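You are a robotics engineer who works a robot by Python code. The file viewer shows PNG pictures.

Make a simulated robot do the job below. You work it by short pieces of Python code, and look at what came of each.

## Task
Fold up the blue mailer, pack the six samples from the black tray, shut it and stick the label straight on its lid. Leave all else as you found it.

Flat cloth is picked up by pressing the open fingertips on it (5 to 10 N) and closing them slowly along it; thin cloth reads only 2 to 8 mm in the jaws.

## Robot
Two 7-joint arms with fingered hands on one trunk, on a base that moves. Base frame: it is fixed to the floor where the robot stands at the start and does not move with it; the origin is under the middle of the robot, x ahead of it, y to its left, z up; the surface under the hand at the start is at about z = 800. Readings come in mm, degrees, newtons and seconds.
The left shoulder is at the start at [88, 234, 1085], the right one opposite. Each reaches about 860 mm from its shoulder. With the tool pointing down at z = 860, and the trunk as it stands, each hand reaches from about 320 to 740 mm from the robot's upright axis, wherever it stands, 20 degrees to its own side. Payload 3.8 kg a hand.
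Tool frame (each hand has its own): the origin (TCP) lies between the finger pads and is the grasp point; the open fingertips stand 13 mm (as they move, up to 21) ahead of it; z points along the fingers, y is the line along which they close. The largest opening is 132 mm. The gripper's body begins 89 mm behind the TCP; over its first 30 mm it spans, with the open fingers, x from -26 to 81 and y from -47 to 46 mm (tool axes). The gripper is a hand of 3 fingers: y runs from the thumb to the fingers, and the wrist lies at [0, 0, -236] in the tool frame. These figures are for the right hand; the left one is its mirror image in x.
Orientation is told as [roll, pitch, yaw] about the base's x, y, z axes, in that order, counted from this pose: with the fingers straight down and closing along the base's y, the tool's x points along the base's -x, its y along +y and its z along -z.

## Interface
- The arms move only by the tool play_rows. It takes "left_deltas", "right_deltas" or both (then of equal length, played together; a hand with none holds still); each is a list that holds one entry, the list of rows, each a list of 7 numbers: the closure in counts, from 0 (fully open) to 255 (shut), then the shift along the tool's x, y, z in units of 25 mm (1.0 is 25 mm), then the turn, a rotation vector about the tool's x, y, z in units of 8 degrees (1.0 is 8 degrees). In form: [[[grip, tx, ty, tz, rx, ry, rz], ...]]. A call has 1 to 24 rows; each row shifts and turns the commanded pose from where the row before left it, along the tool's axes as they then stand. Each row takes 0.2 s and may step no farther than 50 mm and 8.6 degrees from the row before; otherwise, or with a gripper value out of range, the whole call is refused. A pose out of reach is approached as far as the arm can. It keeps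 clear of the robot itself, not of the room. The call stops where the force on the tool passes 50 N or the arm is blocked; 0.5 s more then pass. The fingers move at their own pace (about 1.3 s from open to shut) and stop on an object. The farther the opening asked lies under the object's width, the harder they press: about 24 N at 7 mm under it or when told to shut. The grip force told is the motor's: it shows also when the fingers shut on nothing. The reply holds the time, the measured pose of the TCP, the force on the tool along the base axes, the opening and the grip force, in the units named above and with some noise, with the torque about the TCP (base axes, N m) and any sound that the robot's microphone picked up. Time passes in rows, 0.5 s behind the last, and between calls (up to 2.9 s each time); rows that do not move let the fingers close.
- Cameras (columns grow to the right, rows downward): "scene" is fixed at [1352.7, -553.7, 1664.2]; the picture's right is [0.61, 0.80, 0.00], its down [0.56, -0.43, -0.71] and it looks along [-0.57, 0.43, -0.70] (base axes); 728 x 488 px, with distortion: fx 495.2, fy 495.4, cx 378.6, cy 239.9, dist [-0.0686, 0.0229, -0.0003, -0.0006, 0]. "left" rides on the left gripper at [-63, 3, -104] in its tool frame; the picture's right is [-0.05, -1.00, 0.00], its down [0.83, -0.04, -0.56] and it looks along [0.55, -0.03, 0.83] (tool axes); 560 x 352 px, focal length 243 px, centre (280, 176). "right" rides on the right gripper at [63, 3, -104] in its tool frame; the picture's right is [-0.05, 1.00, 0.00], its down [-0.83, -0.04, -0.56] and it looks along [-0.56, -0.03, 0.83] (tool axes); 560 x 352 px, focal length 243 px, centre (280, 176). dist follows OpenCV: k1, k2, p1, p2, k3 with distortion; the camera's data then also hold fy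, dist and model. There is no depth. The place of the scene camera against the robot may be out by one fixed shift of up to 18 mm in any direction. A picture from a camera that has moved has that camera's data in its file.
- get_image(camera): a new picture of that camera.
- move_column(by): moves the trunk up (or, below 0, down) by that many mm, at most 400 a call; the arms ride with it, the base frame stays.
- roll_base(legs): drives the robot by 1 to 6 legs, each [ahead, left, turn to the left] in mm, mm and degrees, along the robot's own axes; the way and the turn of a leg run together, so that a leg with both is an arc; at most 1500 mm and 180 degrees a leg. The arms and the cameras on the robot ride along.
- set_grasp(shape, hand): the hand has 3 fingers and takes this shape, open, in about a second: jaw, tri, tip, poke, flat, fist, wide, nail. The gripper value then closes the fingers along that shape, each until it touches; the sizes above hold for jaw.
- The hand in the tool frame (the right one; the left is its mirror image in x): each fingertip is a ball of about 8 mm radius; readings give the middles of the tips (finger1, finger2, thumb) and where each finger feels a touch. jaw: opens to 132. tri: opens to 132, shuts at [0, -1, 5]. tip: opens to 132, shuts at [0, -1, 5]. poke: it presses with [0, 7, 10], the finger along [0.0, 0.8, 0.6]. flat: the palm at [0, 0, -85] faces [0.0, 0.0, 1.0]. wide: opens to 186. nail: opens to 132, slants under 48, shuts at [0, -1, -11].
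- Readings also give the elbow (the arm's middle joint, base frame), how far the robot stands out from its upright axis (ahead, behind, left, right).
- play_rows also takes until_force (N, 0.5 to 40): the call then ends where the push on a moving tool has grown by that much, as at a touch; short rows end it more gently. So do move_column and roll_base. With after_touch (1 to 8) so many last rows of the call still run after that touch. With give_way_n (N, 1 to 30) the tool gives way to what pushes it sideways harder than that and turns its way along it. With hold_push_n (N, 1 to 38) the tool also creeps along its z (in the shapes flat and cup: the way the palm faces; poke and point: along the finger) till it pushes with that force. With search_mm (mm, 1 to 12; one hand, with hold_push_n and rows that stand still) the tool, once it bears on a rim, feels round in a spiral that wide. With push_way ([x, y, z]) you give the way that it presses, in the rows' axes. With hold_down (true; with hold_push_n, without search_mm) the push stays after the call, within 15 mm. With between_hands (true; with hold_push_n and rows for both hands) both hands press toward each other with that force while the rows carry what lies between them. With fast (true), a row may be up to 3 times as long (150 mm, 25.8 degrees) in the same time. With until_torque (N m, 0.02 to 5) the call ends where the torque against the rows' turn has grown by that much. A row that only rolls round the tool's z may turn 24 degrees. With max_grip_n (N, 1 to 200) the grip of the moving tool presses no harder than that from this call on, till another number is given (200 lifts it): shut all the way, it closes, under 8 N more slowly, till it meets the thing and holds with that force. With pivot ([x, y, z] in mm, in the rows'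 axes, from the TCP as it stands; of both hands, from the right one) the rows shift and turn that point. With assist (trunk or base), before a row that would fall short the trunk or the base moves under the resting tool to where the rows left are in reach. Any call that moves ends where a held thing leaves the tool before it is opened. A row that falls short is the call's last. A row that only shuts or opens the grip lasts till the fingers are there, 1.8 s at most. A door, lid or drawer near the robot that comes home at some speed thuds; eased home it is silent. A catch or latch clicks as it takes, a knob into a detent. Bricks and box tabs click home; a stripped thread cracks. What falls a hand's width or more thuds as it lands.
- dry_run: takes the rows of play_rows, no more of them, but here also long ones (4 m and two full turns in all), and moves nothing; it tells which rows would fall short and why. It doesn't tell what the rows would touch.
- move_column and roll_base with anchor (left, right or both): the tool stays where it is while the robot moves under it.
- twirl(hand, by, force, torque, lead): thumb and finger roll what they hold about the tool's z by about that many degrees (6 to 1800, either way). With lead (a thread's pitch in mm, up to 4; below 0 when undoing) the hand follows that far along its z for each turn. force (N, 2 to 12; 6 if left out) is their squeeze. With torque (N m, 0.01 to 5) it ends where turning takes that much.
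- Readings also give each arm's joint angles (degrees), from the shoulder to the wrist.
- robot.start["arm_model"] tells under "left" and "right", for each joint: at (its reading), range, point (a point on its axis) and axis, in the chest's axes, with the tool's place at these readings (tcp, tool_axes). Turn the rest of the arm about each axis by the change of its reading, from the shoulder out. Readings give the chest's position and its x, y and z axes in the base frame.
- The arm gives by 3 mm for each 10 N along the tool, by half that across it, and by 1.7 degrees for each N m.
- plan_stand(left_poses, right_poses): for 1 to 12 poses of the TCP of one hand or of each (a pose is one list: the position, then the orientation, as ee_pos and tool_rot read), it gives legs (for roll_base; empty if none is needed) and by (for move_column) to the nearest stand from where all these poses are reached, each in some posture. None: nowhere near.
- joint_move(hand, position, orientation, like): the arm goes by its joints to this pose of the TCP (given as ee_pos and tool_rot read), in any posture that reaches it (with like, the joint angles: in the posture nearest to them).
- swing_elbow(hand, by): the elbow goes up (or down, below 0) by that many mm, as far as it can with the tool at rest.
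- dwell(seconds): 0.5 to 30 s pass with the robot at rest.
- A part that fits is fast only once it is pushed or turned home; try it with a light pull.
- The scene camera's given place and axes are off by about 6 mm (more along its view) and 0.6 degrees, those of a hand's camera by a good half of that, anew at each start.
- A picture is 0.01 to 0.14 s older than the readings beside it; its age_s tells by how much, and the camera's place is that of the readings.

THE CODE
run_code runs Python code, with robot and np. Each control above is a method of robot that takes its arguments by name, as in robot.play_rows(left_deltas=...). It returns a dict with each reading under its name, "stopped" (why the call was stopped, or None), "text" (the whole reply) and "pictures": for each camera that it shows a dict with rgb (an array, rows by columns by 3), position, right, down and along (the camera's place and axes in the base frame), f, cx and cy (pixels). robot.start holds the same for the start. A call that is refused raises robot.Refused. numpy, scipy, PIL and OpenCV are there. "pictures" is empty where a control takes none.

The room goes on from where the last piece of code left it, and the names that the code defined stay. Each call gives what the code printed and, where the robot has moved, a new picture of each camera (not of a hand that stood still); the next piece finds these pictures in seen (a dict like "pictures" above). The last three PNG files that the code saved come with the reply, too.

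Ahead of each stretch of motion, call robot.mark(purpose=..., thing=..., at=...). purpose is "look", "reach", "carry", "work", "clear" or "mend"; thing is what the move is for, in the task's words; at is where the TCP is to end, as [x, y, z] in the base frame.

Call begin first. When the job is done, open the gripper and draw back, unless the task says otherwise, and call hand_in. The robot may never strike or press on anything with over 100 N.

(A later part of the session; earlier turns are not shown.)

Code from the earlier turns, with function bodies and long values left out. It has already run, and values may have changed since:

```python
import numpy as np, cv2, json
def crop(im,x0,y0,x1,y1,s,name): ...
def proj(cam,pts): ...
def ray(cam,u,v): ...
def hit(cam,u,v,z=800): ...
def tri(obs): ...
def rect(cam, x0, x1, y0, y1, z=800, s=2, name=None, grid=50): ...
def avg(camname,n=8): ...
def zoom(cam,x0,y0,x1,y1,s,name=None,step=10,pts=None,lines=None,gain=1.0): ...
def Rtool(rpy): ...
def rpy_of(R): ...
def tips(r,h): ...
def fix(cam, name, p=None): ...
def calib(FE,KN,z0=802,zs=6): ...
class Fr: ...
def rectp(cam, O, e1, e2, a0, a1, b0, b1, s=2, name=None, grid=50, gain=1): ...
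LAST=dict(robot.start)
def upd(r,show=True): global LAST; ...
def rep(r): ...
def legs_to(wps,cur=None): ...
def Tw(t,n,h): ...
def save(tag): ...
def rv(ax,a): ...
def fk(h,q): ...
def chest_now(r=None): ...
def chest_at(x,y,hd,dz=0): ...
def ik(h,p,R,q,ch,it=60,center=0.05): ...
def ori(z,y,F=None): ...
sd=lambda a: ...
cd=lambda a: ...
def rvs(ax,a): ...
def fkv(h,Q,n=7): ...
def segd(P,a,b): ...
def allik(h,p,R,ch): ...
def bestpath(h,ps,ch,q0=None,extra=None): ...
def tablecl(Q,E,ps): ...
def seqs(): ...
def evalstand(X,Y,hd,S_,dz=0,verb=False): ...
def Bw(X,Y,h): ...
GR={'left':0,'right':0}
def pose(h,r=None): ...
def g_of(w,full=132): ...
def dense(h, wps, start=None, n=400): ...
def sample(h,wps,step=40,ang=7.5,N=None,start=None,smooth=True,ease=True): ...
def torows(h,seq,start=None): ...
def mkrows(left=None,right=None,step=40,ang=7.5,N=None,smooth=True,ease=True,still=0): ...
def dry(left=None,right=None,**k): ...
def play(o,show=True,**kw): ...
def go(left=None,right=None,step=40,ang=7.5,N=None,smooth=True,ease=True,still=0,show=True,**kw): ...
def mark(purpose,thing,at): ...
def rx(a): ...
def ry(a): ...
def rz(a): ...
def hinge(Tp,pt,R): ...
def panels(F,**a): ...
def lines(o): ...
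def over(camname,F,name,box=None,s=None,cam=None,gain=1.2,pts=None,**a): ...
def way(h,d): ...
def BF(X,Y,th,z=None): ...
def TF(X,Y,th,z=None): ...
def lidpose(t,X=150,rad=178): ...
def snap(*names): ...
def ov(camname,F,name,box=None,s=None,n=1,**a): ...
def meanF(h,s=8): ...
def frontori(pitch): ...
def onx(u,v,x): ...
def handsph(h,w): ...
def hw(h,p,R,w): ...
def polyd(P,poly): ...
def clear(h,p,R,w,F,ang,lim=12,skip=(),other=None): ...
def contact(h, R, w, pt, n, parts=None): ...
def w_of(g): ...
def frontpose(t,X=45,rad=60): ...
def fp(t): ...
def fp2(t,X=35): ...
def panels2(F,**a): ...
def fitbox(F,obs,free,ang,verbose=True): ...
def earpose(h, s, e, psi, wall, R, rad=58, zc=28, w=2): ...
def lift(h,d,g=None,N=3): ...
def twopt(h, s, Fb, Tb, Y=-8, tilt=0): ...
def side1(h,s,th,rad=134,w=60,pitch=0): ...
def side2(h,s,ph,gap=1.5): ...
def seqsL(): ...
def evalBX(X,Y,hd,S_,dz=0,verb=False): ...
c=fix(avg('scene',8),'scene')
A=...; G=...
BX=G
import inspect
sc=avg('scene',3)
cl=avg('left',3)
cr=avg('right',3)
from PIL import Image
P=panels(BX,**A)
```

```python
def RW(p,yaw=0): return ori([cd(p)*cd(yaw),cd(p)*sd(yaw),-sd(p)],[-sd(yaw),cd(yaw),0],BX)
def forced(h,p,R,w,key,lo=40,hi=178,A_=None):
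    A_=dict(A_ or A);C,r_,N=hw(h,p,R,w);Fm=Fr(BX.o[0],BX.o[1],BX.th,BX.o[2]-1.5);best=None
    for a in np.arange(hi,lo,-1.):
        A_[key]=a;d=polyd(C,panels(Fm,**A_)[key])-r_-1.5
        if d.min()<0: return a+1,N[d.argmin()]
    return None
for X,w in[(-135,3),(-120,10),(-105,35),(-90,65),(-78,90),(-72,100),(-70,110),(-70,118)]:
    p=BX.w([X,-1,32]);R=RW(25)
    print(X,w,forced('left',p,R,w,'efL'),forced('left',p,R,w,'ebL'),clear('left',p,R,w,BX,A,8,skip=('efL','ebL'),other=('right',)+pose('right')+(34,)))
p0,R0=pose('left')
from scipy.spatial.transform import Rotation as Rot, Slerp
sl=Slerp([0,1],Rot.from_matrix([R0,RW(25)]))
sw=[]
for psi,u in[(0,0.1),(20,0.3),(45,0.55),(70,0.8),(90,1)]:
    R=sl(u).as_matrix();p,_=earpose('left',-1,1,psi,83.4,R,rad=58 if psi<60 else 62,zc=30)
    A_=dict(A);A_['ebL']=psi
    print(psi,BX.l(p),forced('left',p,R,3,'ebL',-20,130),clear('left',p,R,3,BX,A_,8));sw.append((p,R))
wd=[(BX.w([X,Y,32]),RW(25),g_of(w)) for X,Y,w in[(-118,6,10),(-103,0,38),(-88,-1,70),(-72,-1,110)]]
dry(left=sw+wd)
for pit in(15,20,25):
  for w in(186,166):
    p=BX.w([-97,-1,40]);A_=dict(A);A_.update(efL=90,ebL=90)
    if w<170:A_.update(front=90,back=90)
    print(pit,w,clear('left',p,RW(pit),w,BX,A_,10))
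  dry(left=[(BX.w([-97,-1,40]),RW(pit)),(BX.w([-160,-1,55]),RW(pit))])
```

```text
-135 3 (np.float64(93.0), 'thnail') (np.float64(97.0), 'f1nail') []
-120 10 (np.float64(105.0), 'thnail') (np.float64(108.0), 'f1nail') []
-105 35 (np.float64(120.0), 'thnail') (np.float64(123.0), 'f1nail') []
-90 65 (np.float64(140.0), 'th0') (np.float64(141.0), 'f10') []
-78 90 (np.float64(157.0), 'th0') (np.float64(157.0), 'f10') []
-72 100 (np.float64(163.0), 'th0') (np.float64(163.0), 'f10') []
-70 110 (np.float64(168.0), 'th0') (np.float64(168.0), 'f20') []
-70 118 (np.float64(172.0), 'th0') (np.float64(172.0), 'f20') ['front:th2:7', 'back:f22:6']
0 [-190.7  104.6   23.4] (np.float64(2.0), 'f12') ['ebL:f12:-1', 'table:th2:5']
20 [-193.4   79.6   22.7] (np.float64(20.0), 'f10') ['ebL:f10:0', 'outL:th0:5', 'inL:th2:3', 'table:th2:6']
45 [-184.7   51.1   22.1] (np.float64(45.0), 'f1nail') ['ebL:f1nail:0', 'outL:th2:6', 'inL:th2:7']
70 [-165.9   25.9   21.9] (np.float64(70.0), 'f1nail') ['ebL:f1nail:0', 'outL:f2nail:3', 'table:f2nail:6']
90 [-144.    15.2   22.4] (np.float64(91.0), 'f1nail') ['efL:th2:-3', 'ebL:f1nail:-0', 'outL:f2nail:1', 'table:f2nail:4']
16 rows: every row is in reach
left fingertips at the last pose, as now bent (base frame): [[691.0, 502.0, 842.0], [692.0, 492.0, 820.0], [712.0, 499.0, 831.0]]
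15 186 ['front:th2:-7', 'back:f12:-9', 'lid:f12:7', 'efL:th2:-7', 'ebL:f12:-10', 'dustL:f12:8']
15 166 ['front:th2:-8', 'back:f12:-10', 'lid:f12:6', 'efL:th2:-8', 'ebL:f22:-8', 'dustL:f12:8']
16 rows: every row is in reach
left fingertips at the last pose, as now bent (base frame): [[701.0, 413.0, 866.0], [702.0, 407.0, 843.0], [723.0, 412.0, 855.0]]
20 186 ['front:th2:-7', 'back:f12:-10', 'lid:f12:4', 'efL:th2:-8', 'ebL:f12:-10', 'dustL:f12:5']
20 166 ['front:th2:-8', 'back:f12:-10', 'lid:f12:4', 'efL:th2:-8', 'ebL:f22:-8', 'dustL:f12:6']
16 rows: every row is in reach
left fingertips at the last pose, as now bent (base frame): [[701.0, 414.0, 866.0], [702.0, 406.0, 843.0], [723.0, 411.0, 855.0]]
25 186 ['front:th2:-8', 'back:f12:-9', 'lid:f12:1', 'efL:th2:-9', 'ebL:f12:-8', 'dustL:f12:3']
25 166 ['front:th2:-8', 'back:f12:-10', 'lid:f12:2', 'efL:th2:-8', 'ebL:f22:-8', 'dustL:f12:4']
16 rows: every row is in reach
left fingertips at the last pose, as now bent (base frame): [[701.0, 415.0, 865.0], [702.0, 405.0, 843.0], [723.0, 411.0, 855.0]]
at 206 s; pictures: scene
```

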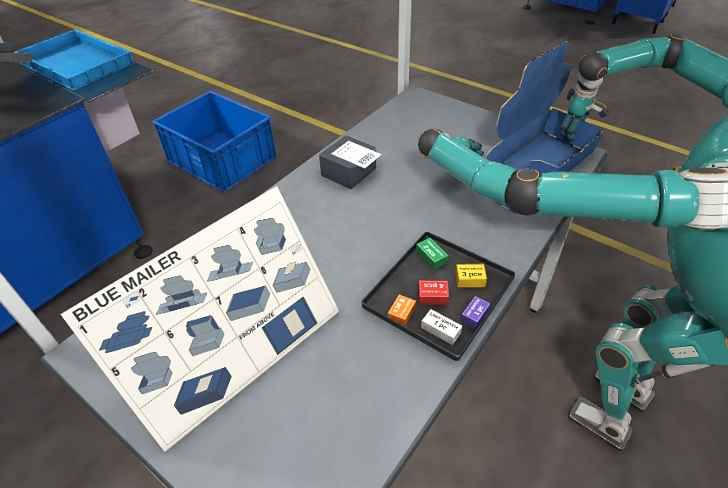

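```python
sw=[]
for psi,u in[(0,0.1),(20,0.3),(45,0.55),(70,0.8),(90,1)]:
    R=sl(u).as_matrix();p,_=earpose('left',-1,1,psi,83.4,R,rad=56 if psi<60 else 60,zc=40)
    A_=dict(A);A_['ebL']=psi
    print(psi,BX.l(p),clear('left',p,R,3,BX,A_,8));sw.append((p,R))
wd=[(BX.w([X,Y,33]),RW(25),g_of(w)) for X,Y,w in[(-120,8,10),(-103,1,38),(-88,-1,70),(-72,-1,106)]]
mark('work','left ears of the blue mailer',wd[-1][0])
r=go(left=sw+wd,step=18,still=2)
ov('left',BX,'o1.png',None,2,**{**A,'efL':165,'ebL':165})
```

```text
0 [-188.7  105.8   33.4] ['ebL:f12:-1']
20 [-191.5   81.5   32.7] ['ebL:f10:0']
45 [-183.3   53.7   32.1] ['ebL:f1nail:0']
70 [-165.2   29.    31.9] ['ebL:f1nail:0']
90 [-144.    18.4   32.4] ['efL:th2:0', 'ebL:f1nail:-0']
L: B[-69.9  -1.9  33.8] rot[-0.3, -65.1, 97.1] F_B[-0.2 -0.9  2.1] T[0.01, -0.12, -0.27] w106.7 f0.0
R: B[111.4 -10.6  46.5] rot[-12.4, -5.0, -172.8] F_B[-0.1  1.3  1.2] T[-0.46, 0.0, -0.19] w31.7 f24.0
t 210.9 stopped None ['left_mean force: [1.36, 0.23, 0.14]', 'left_touch: [[-10.6, 77.5, -16.3], -, [1.4, -79.4, 2.0]]', 'right_mean force: [-1.31, -0.41, 1.73]', 'right_touch: [[15.7, 21.5, 12.5], [-7.5, 20.6, 12.6], [0.0, -14.5, 1.3]]', "left joints allow a turn about the tool's z of: [200.0, -170.0]"]
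at 211 s; pictures: scene, left, o1.png
```

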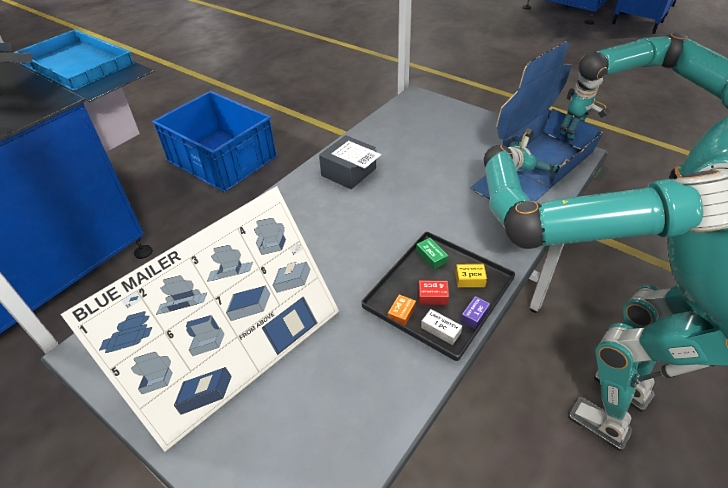

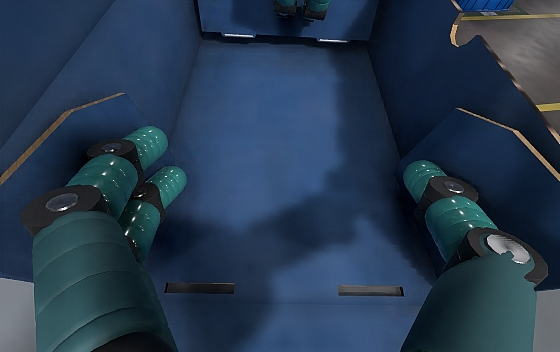

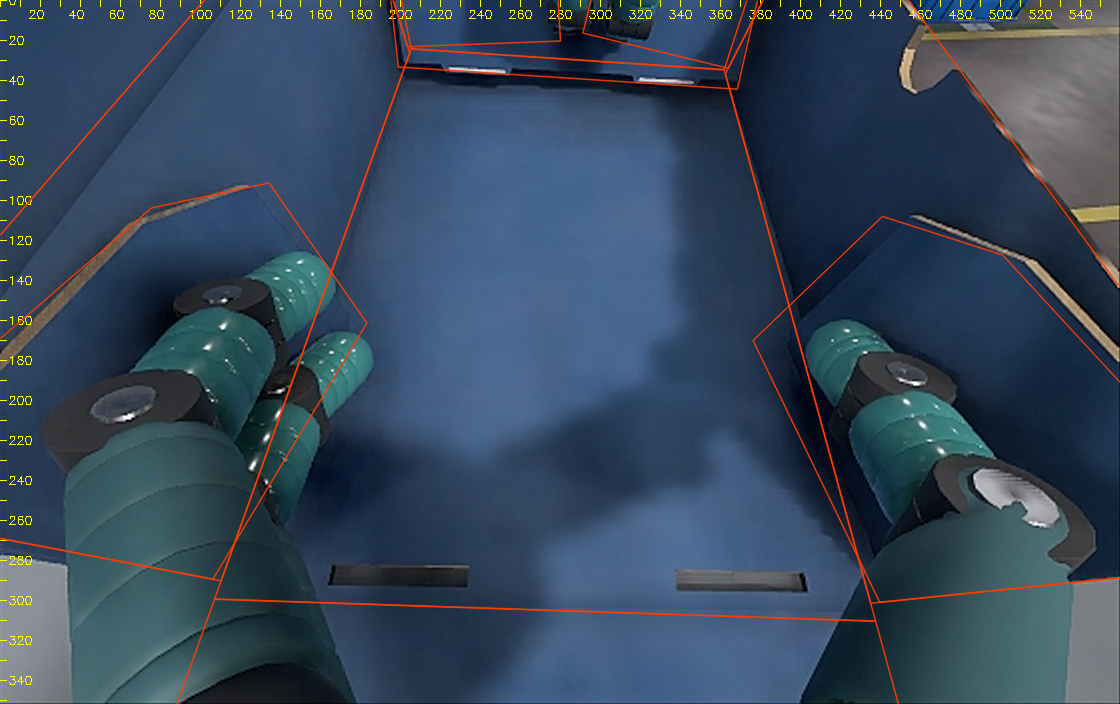

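```python
pW=BX.w([-147,-2,36])
mark('reach','front and back walls of the blue mailer',BX.w([-112,-2,36]))
r=go(left=[(pW,RW(19),g_of(106))],step=22)
r=robot.set_grasp(shape='wide',hand='left');upd(r,True);GR['left']=0
print(r['left_fingertips'])
ov('left',BX,'o1.png',None,2,**{**A,'efL':90,'ebL':90})
```

```text
L: B[-149.6   -0.6   35.7] rot[0.6, -71.1, 96.4] F_B[ 0.1 -0.4  0.6] T[-0.03, 0.01, -0.03] w101.2 f0.0
R: B[111.6 -10.6  46.1] rot[-12.8, -4.8, -172.5] F_B[0.4 0.9 2.5] T[-0.42, 0.03, -0.18] w31.7 f24.4
t 212.4 stopped None ['right_touch: [[14.6, 20.5, 12.2], [-7.2, 18.8, 11.7], [-0.2, -15.3, 1.2]]', "left joints allow a turn about the tool's z of: [190.0, -180.0]"]
L: B[-149.1   -0.6   35.6] rot[0.6, -71.1, 96.4] F_B[-0.5  0.3  0.6] T[0.0, 0.02, 0.0] w185.7 f0.0
R: B[111.7 -10.7  46.1] rot[-12.8, -4.8, -172.5] F_B[0.6 0.3 2.6] T[-0.45, 0.0, -0.18] w31.6 f23.6
t 213.3 stopped None ['right_touch: [[15.1, 20.0, 11.9], [-7.9, 20.3, 11.7], [-0.3, -15.1, 0.5]]']
[[-11.7, 101.3, -12.1], [12.6, 100.6, -11.9], [-0.2, -101.1, -14.6]]
at 213 s; pictures: scene, left, o1.png
```

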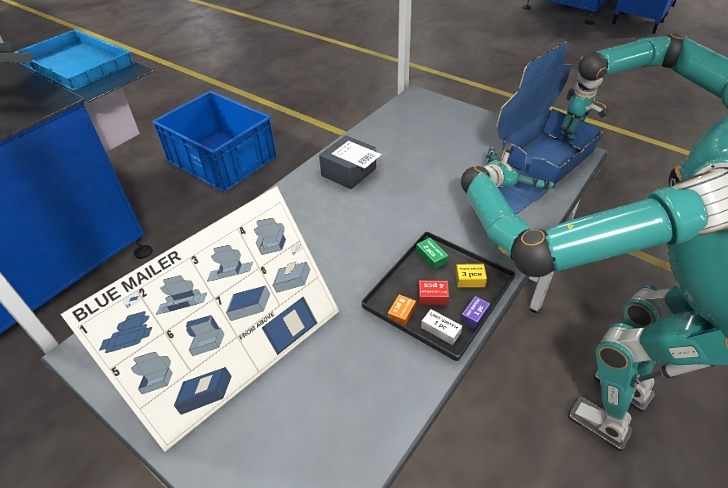

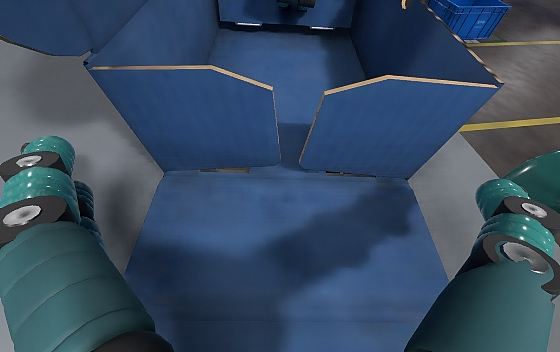

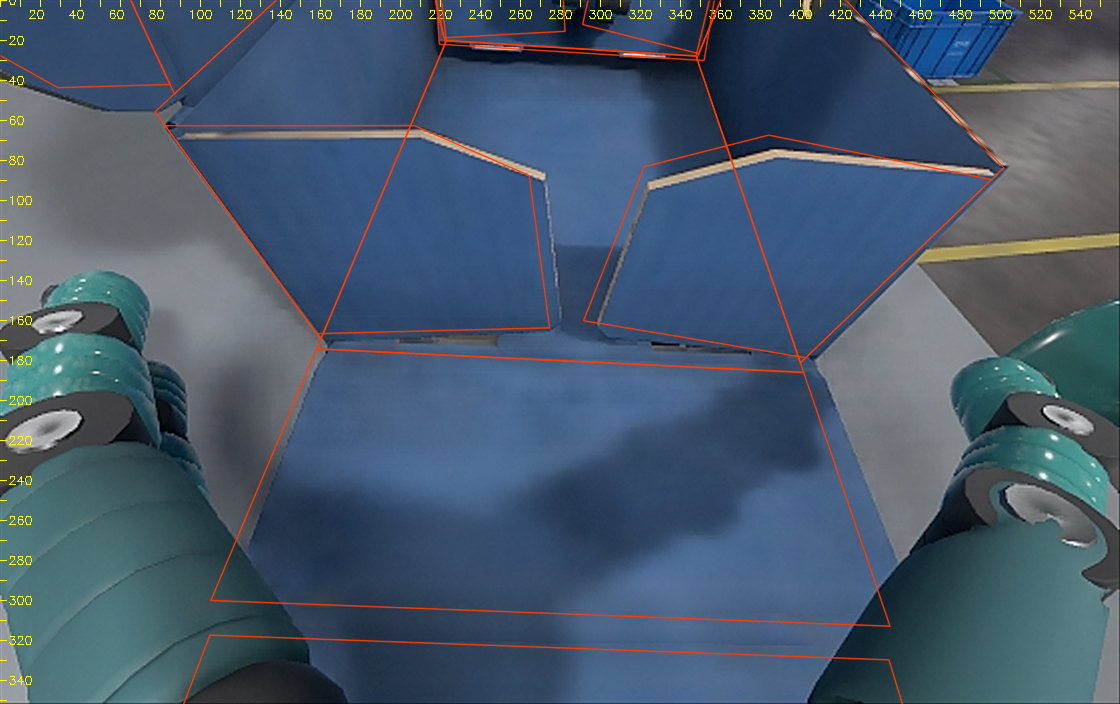

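```python
pR,RR=pose('right')
mark('work','front and back walls of the blue mailer',BX.w([-111,-3.5,33]))
GR['right']=g_of(42)
r=go(left=[(BX.w([-111,-3.5,33]),RW(19,1),0)],right=[(pR+BX.v([-2,0,0.5]),RR,g_of(42))],step=14)
print(r['left_fingertips'])
r=robot.play_rows(left_deltas=[[[20,0,0,0,0,0,0],[36,0,0,0,0,0,0],[36,0,0,0,0,0,0]]],max_grip_n=8);GR['left']=36;upd(r,True)
print(r['left_fingertips'])
ov('left',BX,'o1.png',None,2,**{**A,'efL':90,'ebL':90,'front':90,'back':90})
ov('scene',BX,'o2.png',(470,20,630,220),5,**{**A,'efL':90,'ebL':90,'front':90,'back':90})
```

```text
L: B[-110.8   -5.1   33.4] rot[-0.2, -70.7, 97.6] F_B[-0.5 -0.7 -0.9] T[0.01, -0.02, 0.02] w185.8 f0.1
R: B[109.7  -9.3  45.3] rot[-13.3, -4.7, -172.2] F_B[ 0.  -0.7  1.1] T[-0.02, -0.01, 0.0] w42.4 f0.1
t 214.7 stopped None ['right_touch: [[14.2, 25.1, 10.3], -, -]', "left joints allow a turn about the tool's z of: [200.0, -180.0]", "right joints allow a turn about the tool's z of: [190.0, -150.0]"]
[[-11.3, 103.7, -12.7], [12.3, 101.9, -12.6], [0.0, -102.1, -15.6]]
L: B[-112.7   -5.6   33.1] rot[-0.4, -70.7, 97.7] F_B[-3.  -0.7  1.1] T[0.02, -0.02, -0.06] w171.8 f8.1
R: B[109.9  -9.3  45.3] rot[-13.4, -4.7, -172.2] F_B[0.4 0.3 2.5] T[-0.02, -0.02, 0.0] w40.3 f0.1
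t 216.2 stopped None ['left_mean force: [0.71, -1.25, 0.77]', 'left_touch: [[-12.9, 84.5, -15.9], -, [-1.8, -85.9, -10.0]]', 'right_mean force: [-0.35, 0.23, 1.03]', 'right_touch: [[13.2, 25.1, 11.2], -, [-0.1, -19.5, 1.2]]', "left joints allow a turn about the tool's z of: [200.0, -180.0]"]
[[-12.2, 94.5, -6.6], [11.4, 91.5, -5.5], [-0.2, -93.0, -9.2]]
at 216 s; pictures: scene, right, left, o1.png, o2.png
```

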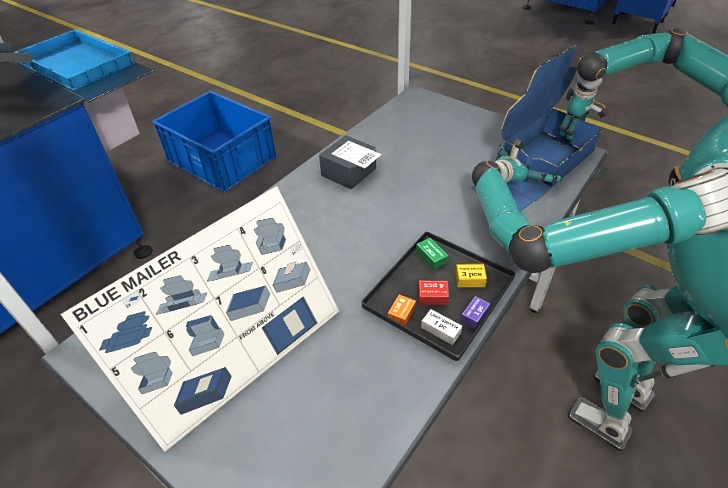

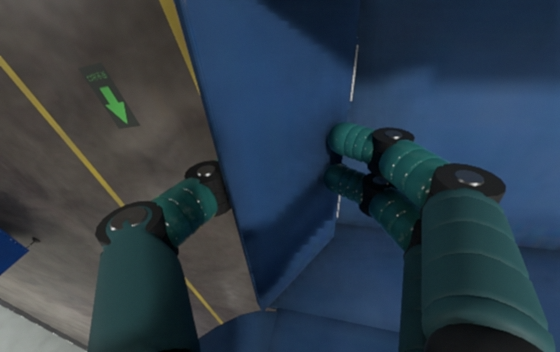

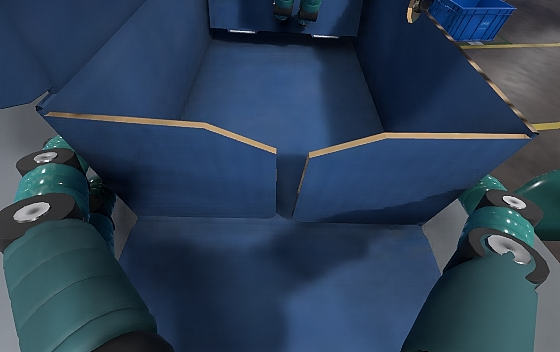

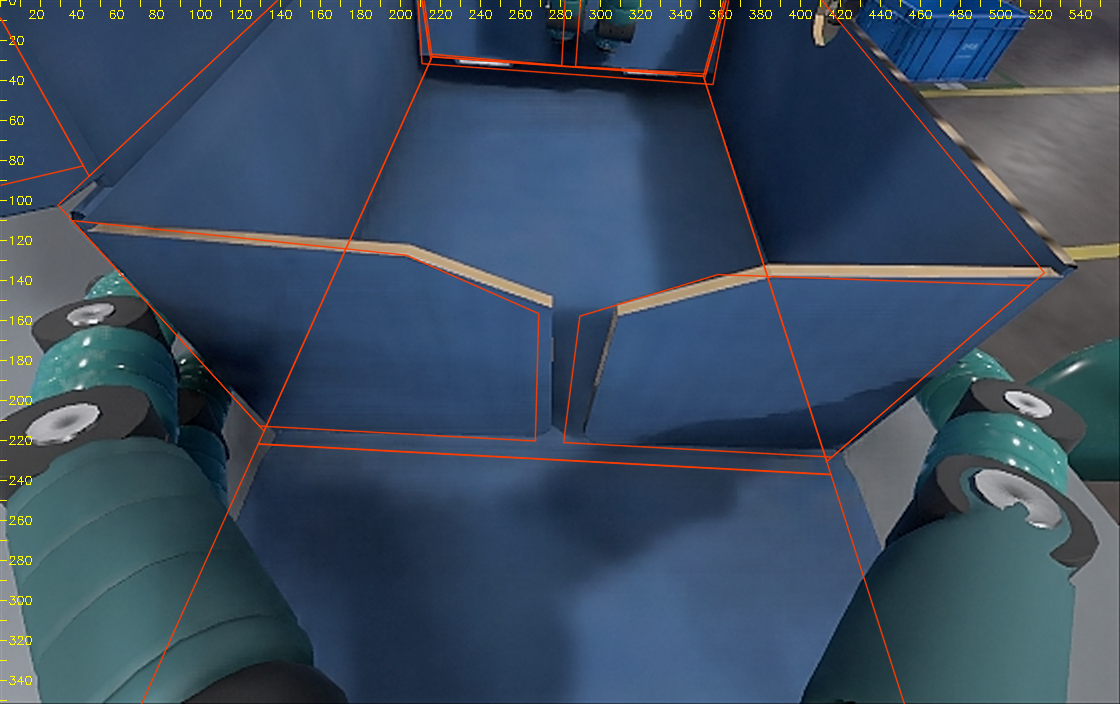

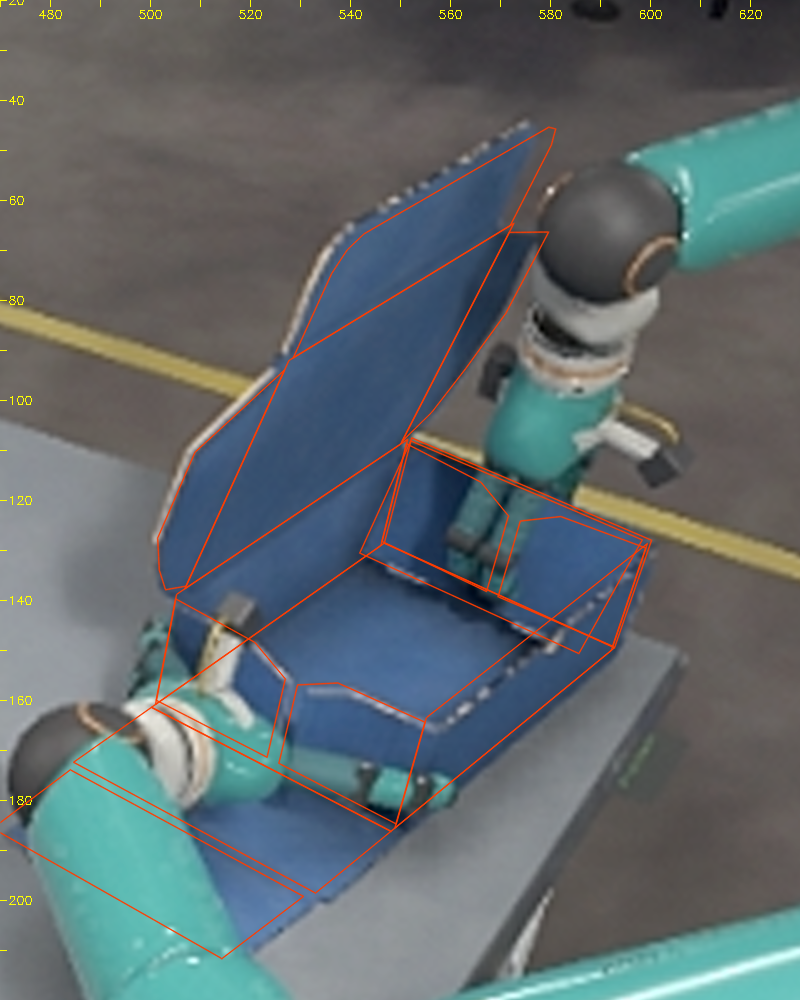

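```python
r=robot.play_rows(left_deltas=[[[48,0,0,0,0,0,0],[48,0,0,0,0,0,0]]],max_grip_n=16);GR['left']=48;upd(r,True)
print(r['left_fingertips'])
cl=fix(avg('left',3),'left');sc=fix(avg('scene',3),'scene')
zoom(cl,0,60,560,260,2.5,'o1.png')
ov('scene',BX,'o2.png',(470,20,630,220),5,**{**A,'efL':90,'ebL':90,'front':90,'back':90})
```

```text
L: B[-113.2   -5.2   33.3] rot[-0.5, -70.7, 97.7] F_B[-2.8  0.   2.3] T[-0.03, -0.09, -0.17] w166.3 f15.3
R: B[110.1  -9.2  45.2] rot[-13.4, -4.7, -172.2] F_B[1.9 1.  1.5] T[0.0, -0.01, -0.01] w40.7 f0.1
t 217.1 stopped None ['left_mean force: [0.51, -2.79, 1.87]', 'left_touch: [[-11.3, 81.7, -13.7], [11.0, 81.0, -6.1], [0.4, -84.4, -7.9]]', 'right_mean force: [-0.35, 1.39, 0.98]', 'right_touch: [[14.4, 24.3, 11.0], [-8.6, 22.6, 11.1], [0.2, -18.2, 0.5]]', "left joints allow a turn about the tool's z of: [200.0, -180.0]"]
[[-12.1, 89.5, -5.5], [11.8, 87.8, -4.3], [0.2, -90.3, -6.4]]
at 217 s; pictures: scene, left, o1.png, o2.png
```

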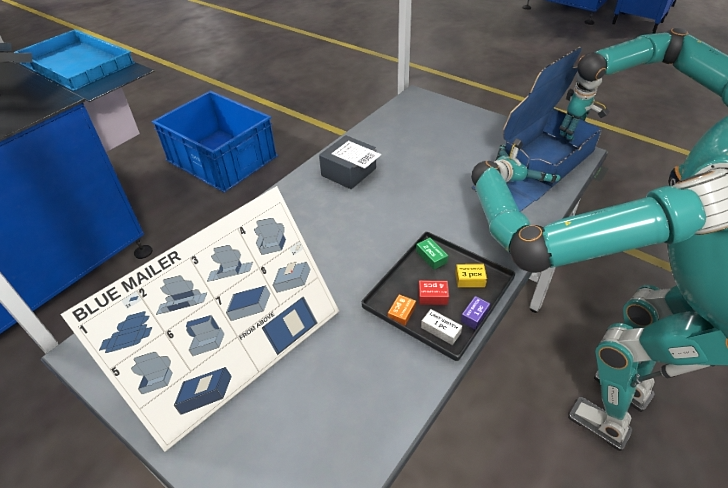

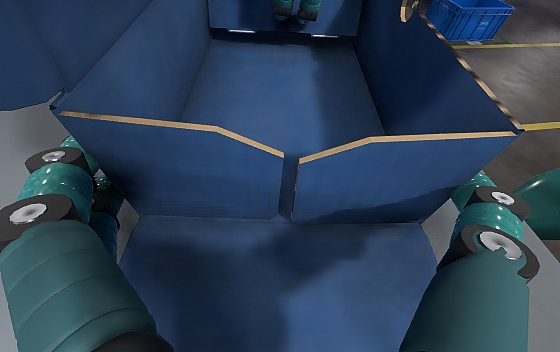

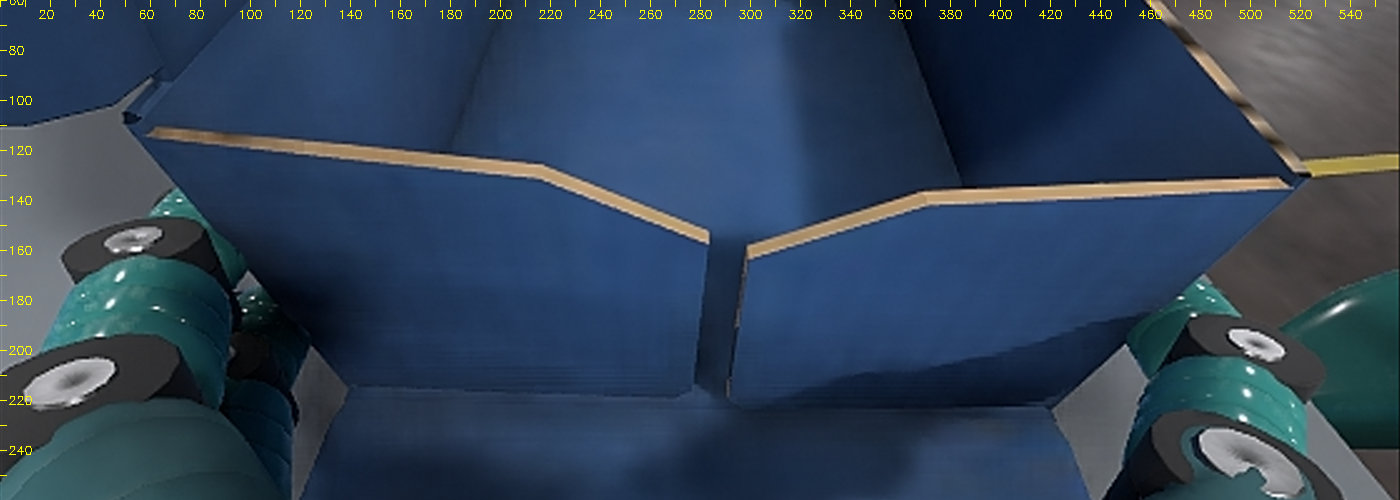

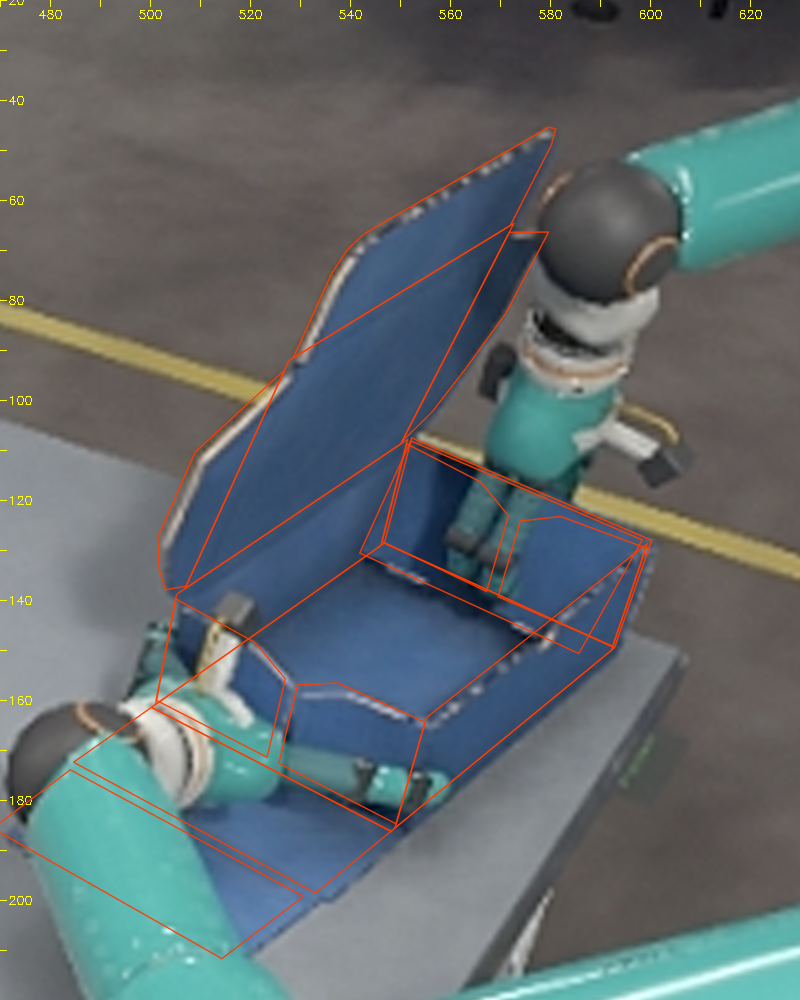

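```python
T_=BX.l(tips(LAST,'right'));print(T_)
Tb=T_[2][[0,2]];F0=T_[:2].mean(0)[[0,2]]
wps=[]
for u in(0.35,0.7,1):
    tb=Tb+np.array([-1.0,-7])*u
    fb=F0+(np.array([tb[0]-16.6-10,tb[1]-2])-F0)*u
    p,R,g=twopt('right',1,fb,tb,Y=-9,tilt=5);print(BX.l(p),rpy_of(R),w_of(g));wps.append((p,R,g))
mark('work','right inner wall of the blue mailer',wps[-1][0])
r=go(right=wps,N=8,ease=False)
r=robot.play_rows(right_deltas=[[[255,0,0,0,0,0,0],[255,0,0,0,0,0,0]]]);GR['right']=255;upd(r,True)
print(BX.l(tips(LAST,'right')))
ov('left',BX,'o1.png',(180,0,400,80),6,**{**A,'efL':90,'ebL':90,'front':90,'back':90,'inR':180})
```

```text
[[ 84.7 -20.9  34.9]
 [ 85.7   3.1  36.6]
 [136.5  -9.   48.8]]
[114.1  -9.4  47.1] [ -10.2   -4.9 -172.4] 26.48369413828446
[118.4  -9.4  46.5] [  -6.5   -5.  -172.7] 17.41013697615592
[121.8  -9.4  45.4] [  -4.3   -5.  -172.9] 10.07508200549718
L: B[-113.1   -3.2   34.3] rot[-0.1, -70.7, 97.5] F_B[-3.7  0.2  2.1] T[-0.02, 0.03, -0.03] w163.3 f16.2
R: B[122.2 -10.2  46.2] rot[-4.7, -4.9, -173.3] F_B[3.4 0.  2.1] T[-0.02, 0.01, 0.03] w18.3 f23.8
t 219.2 stopped None ['left_touch: [[-11.9, 78.8, -15.1], [11.6, 80.0, -4.2], [0.0, -84.6, -7.6]]', 'right_touch: [[11.2, 7.2, 4.0], [-11.9, 7.3, 3.3], [-0.4, -4.7, 1.7]]', "right joints allow a turn about the tool's z of: [190.0, -150.0]"]
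L: B[-113.1   -3.2   34.3] rot[-0.1, -70.7, 97.5] F_B[-4.7  0.8  3.1] T[-0.06, 0.0, -0.04] w163.5 f16.1
R: B[122.1 -10.2  46.2] rot[-4.7, -4.9, -173.3] F_B[ 2.6 -1.5  2.1] T[0.01, -0.03, 0.06] w17.9 f23.6
t 219.8 stopped None ['left_mean force: [-0.48, -4.24, 2.44]', 'left_touch: [[-12.0, 78.6, -12.6], [11.2, 79.8, -4.9], [-0.6, -85.1, -8.0]]', 'right_mean force: [-0.3, 3.32, 1.84]', 'right_touch: [[10.6, 6.4, 4.3], [-11.9, 7.5, 4.6], [0.1, -5.6, 0.8]]', "right joints allow a turn about the tool's z of: [190.0, -150.0]"]
[[109.  -22.1  41.5]
 [109.7   1.8  43.8]
 [133.2 -10.3  45.4]]
at 220 s; pictures: scene, right, left, o1.png
```

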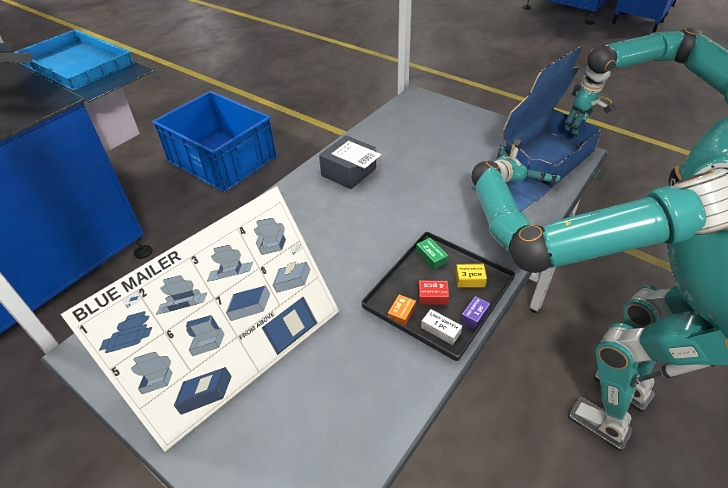

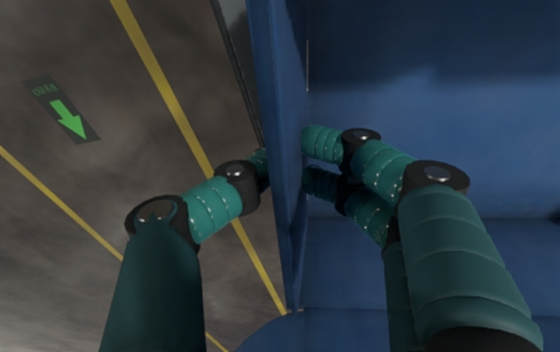

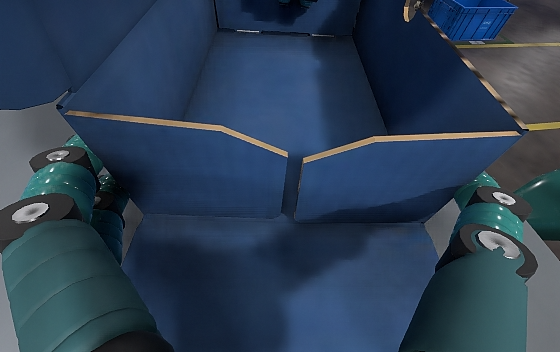

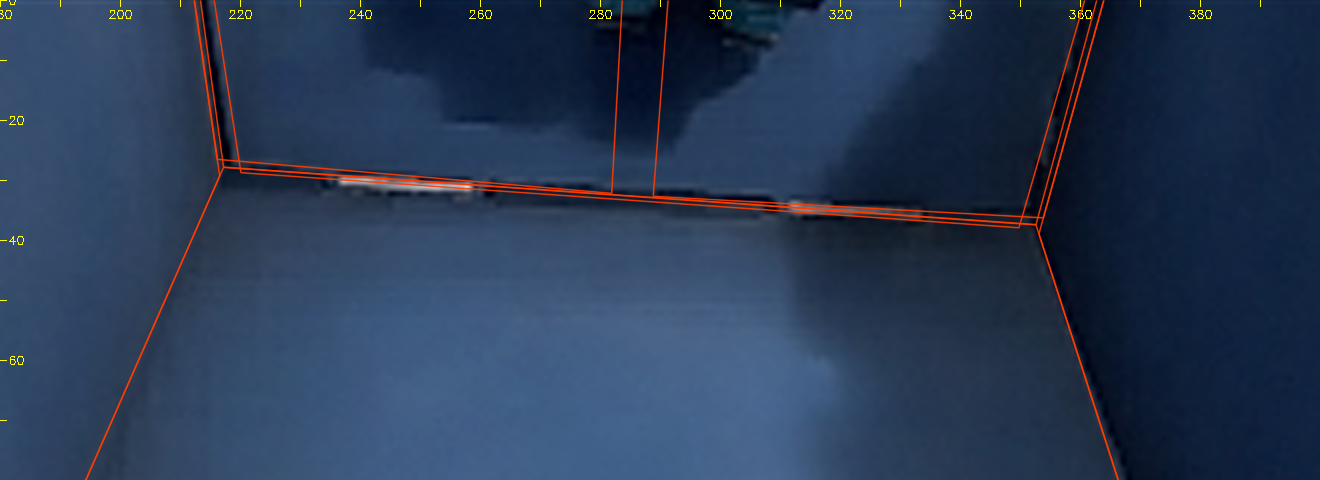

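```python
cr=fix(avg('right',4),'right');zoom(cr,220,0,360,330,3,'o0.png',gain=1.8)
p,R=pose('right');piv=BX.w([126,-10,45])
wps=[]
for a,dz in[(6,-2.5),(14,-5)]:
    Q=BX.R@ry(-a)@BX.R.T
    wps.append((piv+Q@(p-piv)+[0,0,dz],Q@R,255))
print(BX.l(wps[-1][0]),BX.R.T@wps[-1][1][:,2])
r=go(right=wps,N=5,ease=False,still=1)
print(BX.l(tips(LAST,'right')))
ov('left',BX,'o1.png',(180,0,400,80),6,**{'efL':90,'ebL':90,'front':0,'back':0})
```

```text
[121.9 -10.2  40.2] [ 0.3  0.1 -0.9]
L: B[-113.    -3.3   34.3] rot[0.0, -70.7, 97.6] F_B[-4.4  1.   3. ] T[-0.03, -0.01, -0.05] w163.2 f16.2
R: B[120.6 -10.6  44.4] rot[-18.0, -5.0, -172.1] F_B[ 2.2  0.1 11.1] T[-0.11, -0.03, 0.06] w17.4 f24.7
t 221.1 stopped None ['left_touch: [[-12.5, 79.1, -13.2], [10.7, 79.8, -4.9], [0.1, -85.0, -7.1]]', 'right_touch: [[11.6, 5.3, 4.8], [-11.1, 6.2, 5.6], [0.3, -7.3, -0.4]]', "right joints allow a turn about the tool's z of: [190.0, -150.0]"]
[[110.5 -22.7  38.2]
 [111.    2.5  39.8]
 [133.7 -11.   46.6]]
at 221 s; pictures: scene, right, o0.png, o1.png
```

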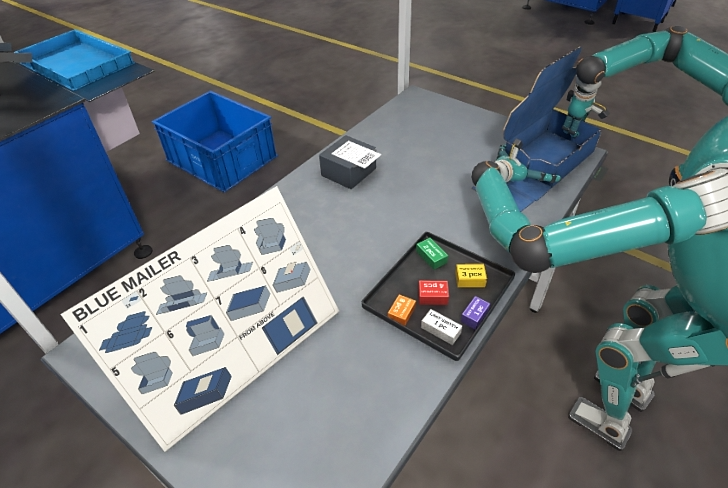

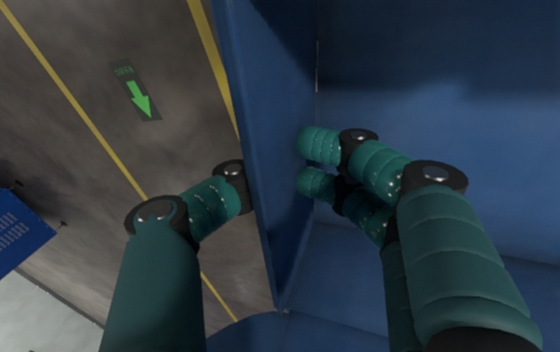

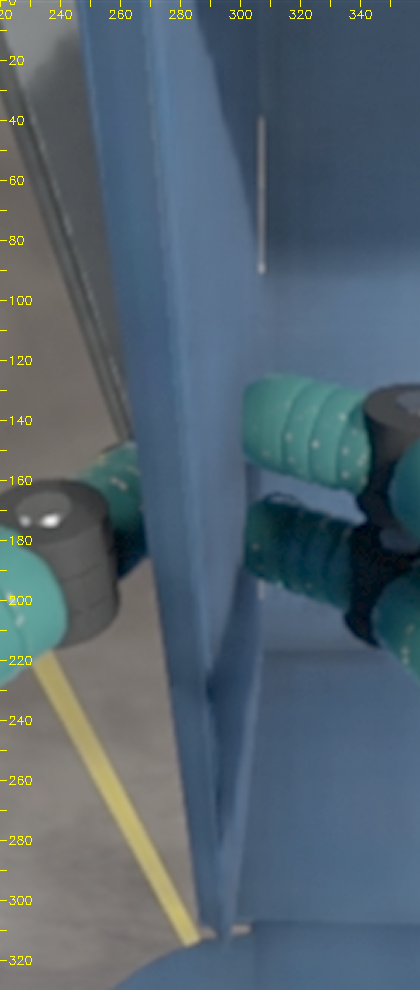

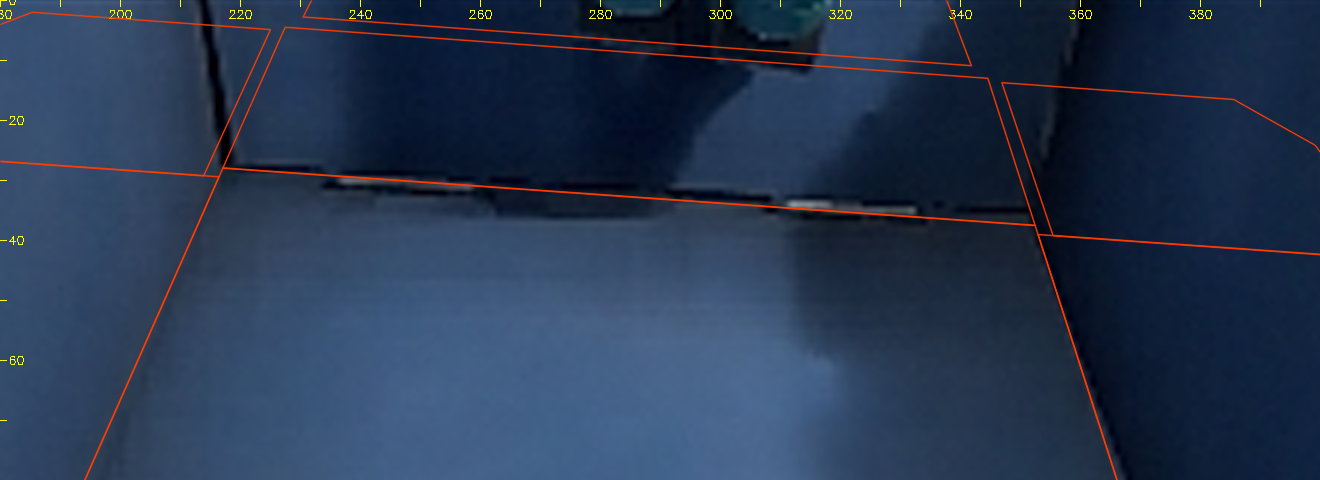

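```python
cr=fix(avg('right',6),'right');cl=fix(avg('left',6),'left')
zoom(cr,290,20,340,110,10,'o0.png',gain=2.2)
zoom(cl,210,15,370,50,9,'o1.png',gain=2.2)
zoom(cl,40,90,540,270,3,'o2.png',gain=1.5)
print(BX.l(cr['position']),BX.l(cl['position']))
```

```text
[ 91.8 -82.7 138.5] [-185.6    2.2  128.3]
at 221 s; pictures: o0.png, o1.png, o2.png
```

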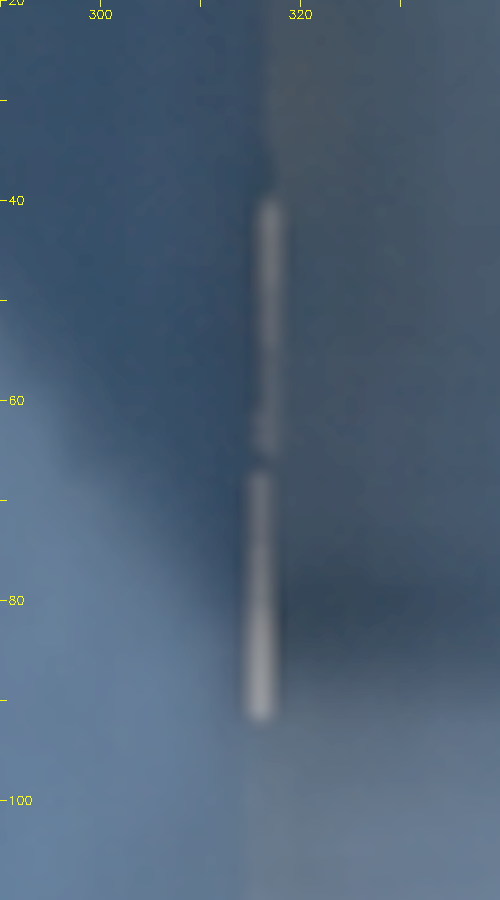

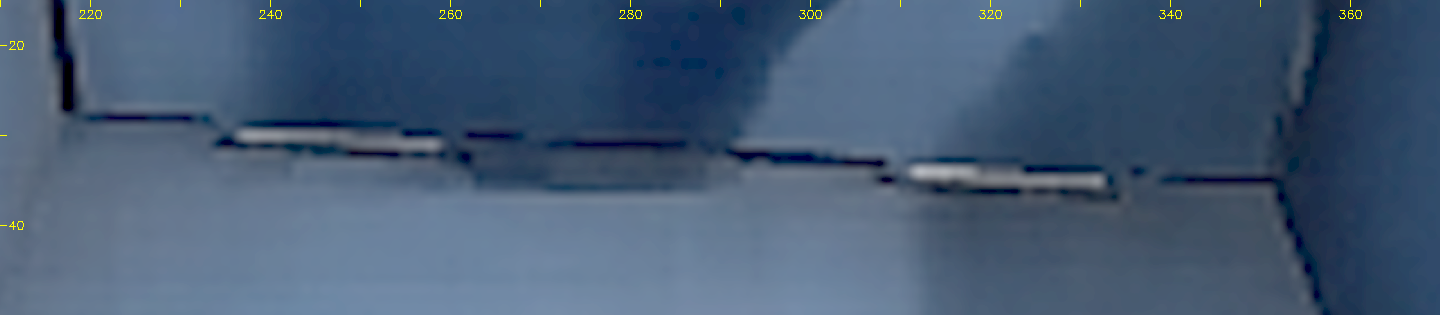

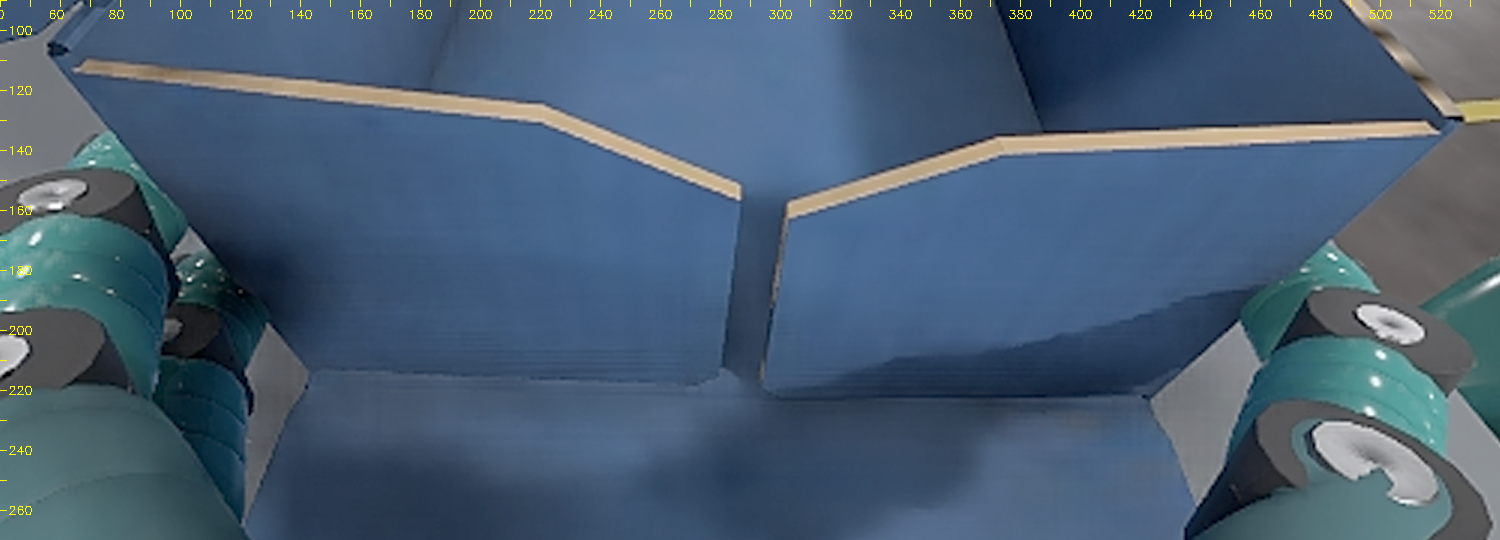

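```python
for a,b in[((317,39.5),(333,35)),((316,92),(311,34))]:
    p,e=tri([(cr,)+a,(cl,)+b]);print(BX.l(p),e)
for uv in[(217,28),(352,35),(143,213),(423,222),(234,30.8),(262,32.5),(307,35),(335,36.5)]:
    print(uv,BX.l(hit(cl,*uv,BX.o[2])))
zoom(cr,200,0,340,352,3,'o0.png',gain=1.8)
sc=fix(avg('scene',6),'scene');zoom(sc,535,95,610,165,12,'o1.png',gain=1.8)
```

```text
[116.5 -57.    4.6] [1.6134786410885864, 1.613478641088355]
[116.1 -31.1   4.1] [1.317456171772393, 1.3174561717723021]
(217, 28) [125.8  81.    0. ]
(352, 35) [132.8 -81.4   0. ]
(143, 213) [-120.9   76.7    0. ]
(423, 222) [-116.8  -87.9    0. ]
(234, 30.8) [121.6  60.3   0. ]
(262, 32.5) [122.3  27.4   0. ]
(307, 35) [124.1 -26.1   0. ]
(335, 36.5) [125.4 -59.8   0. ]
at 221 s; pictures: o0.png, o1.png
```

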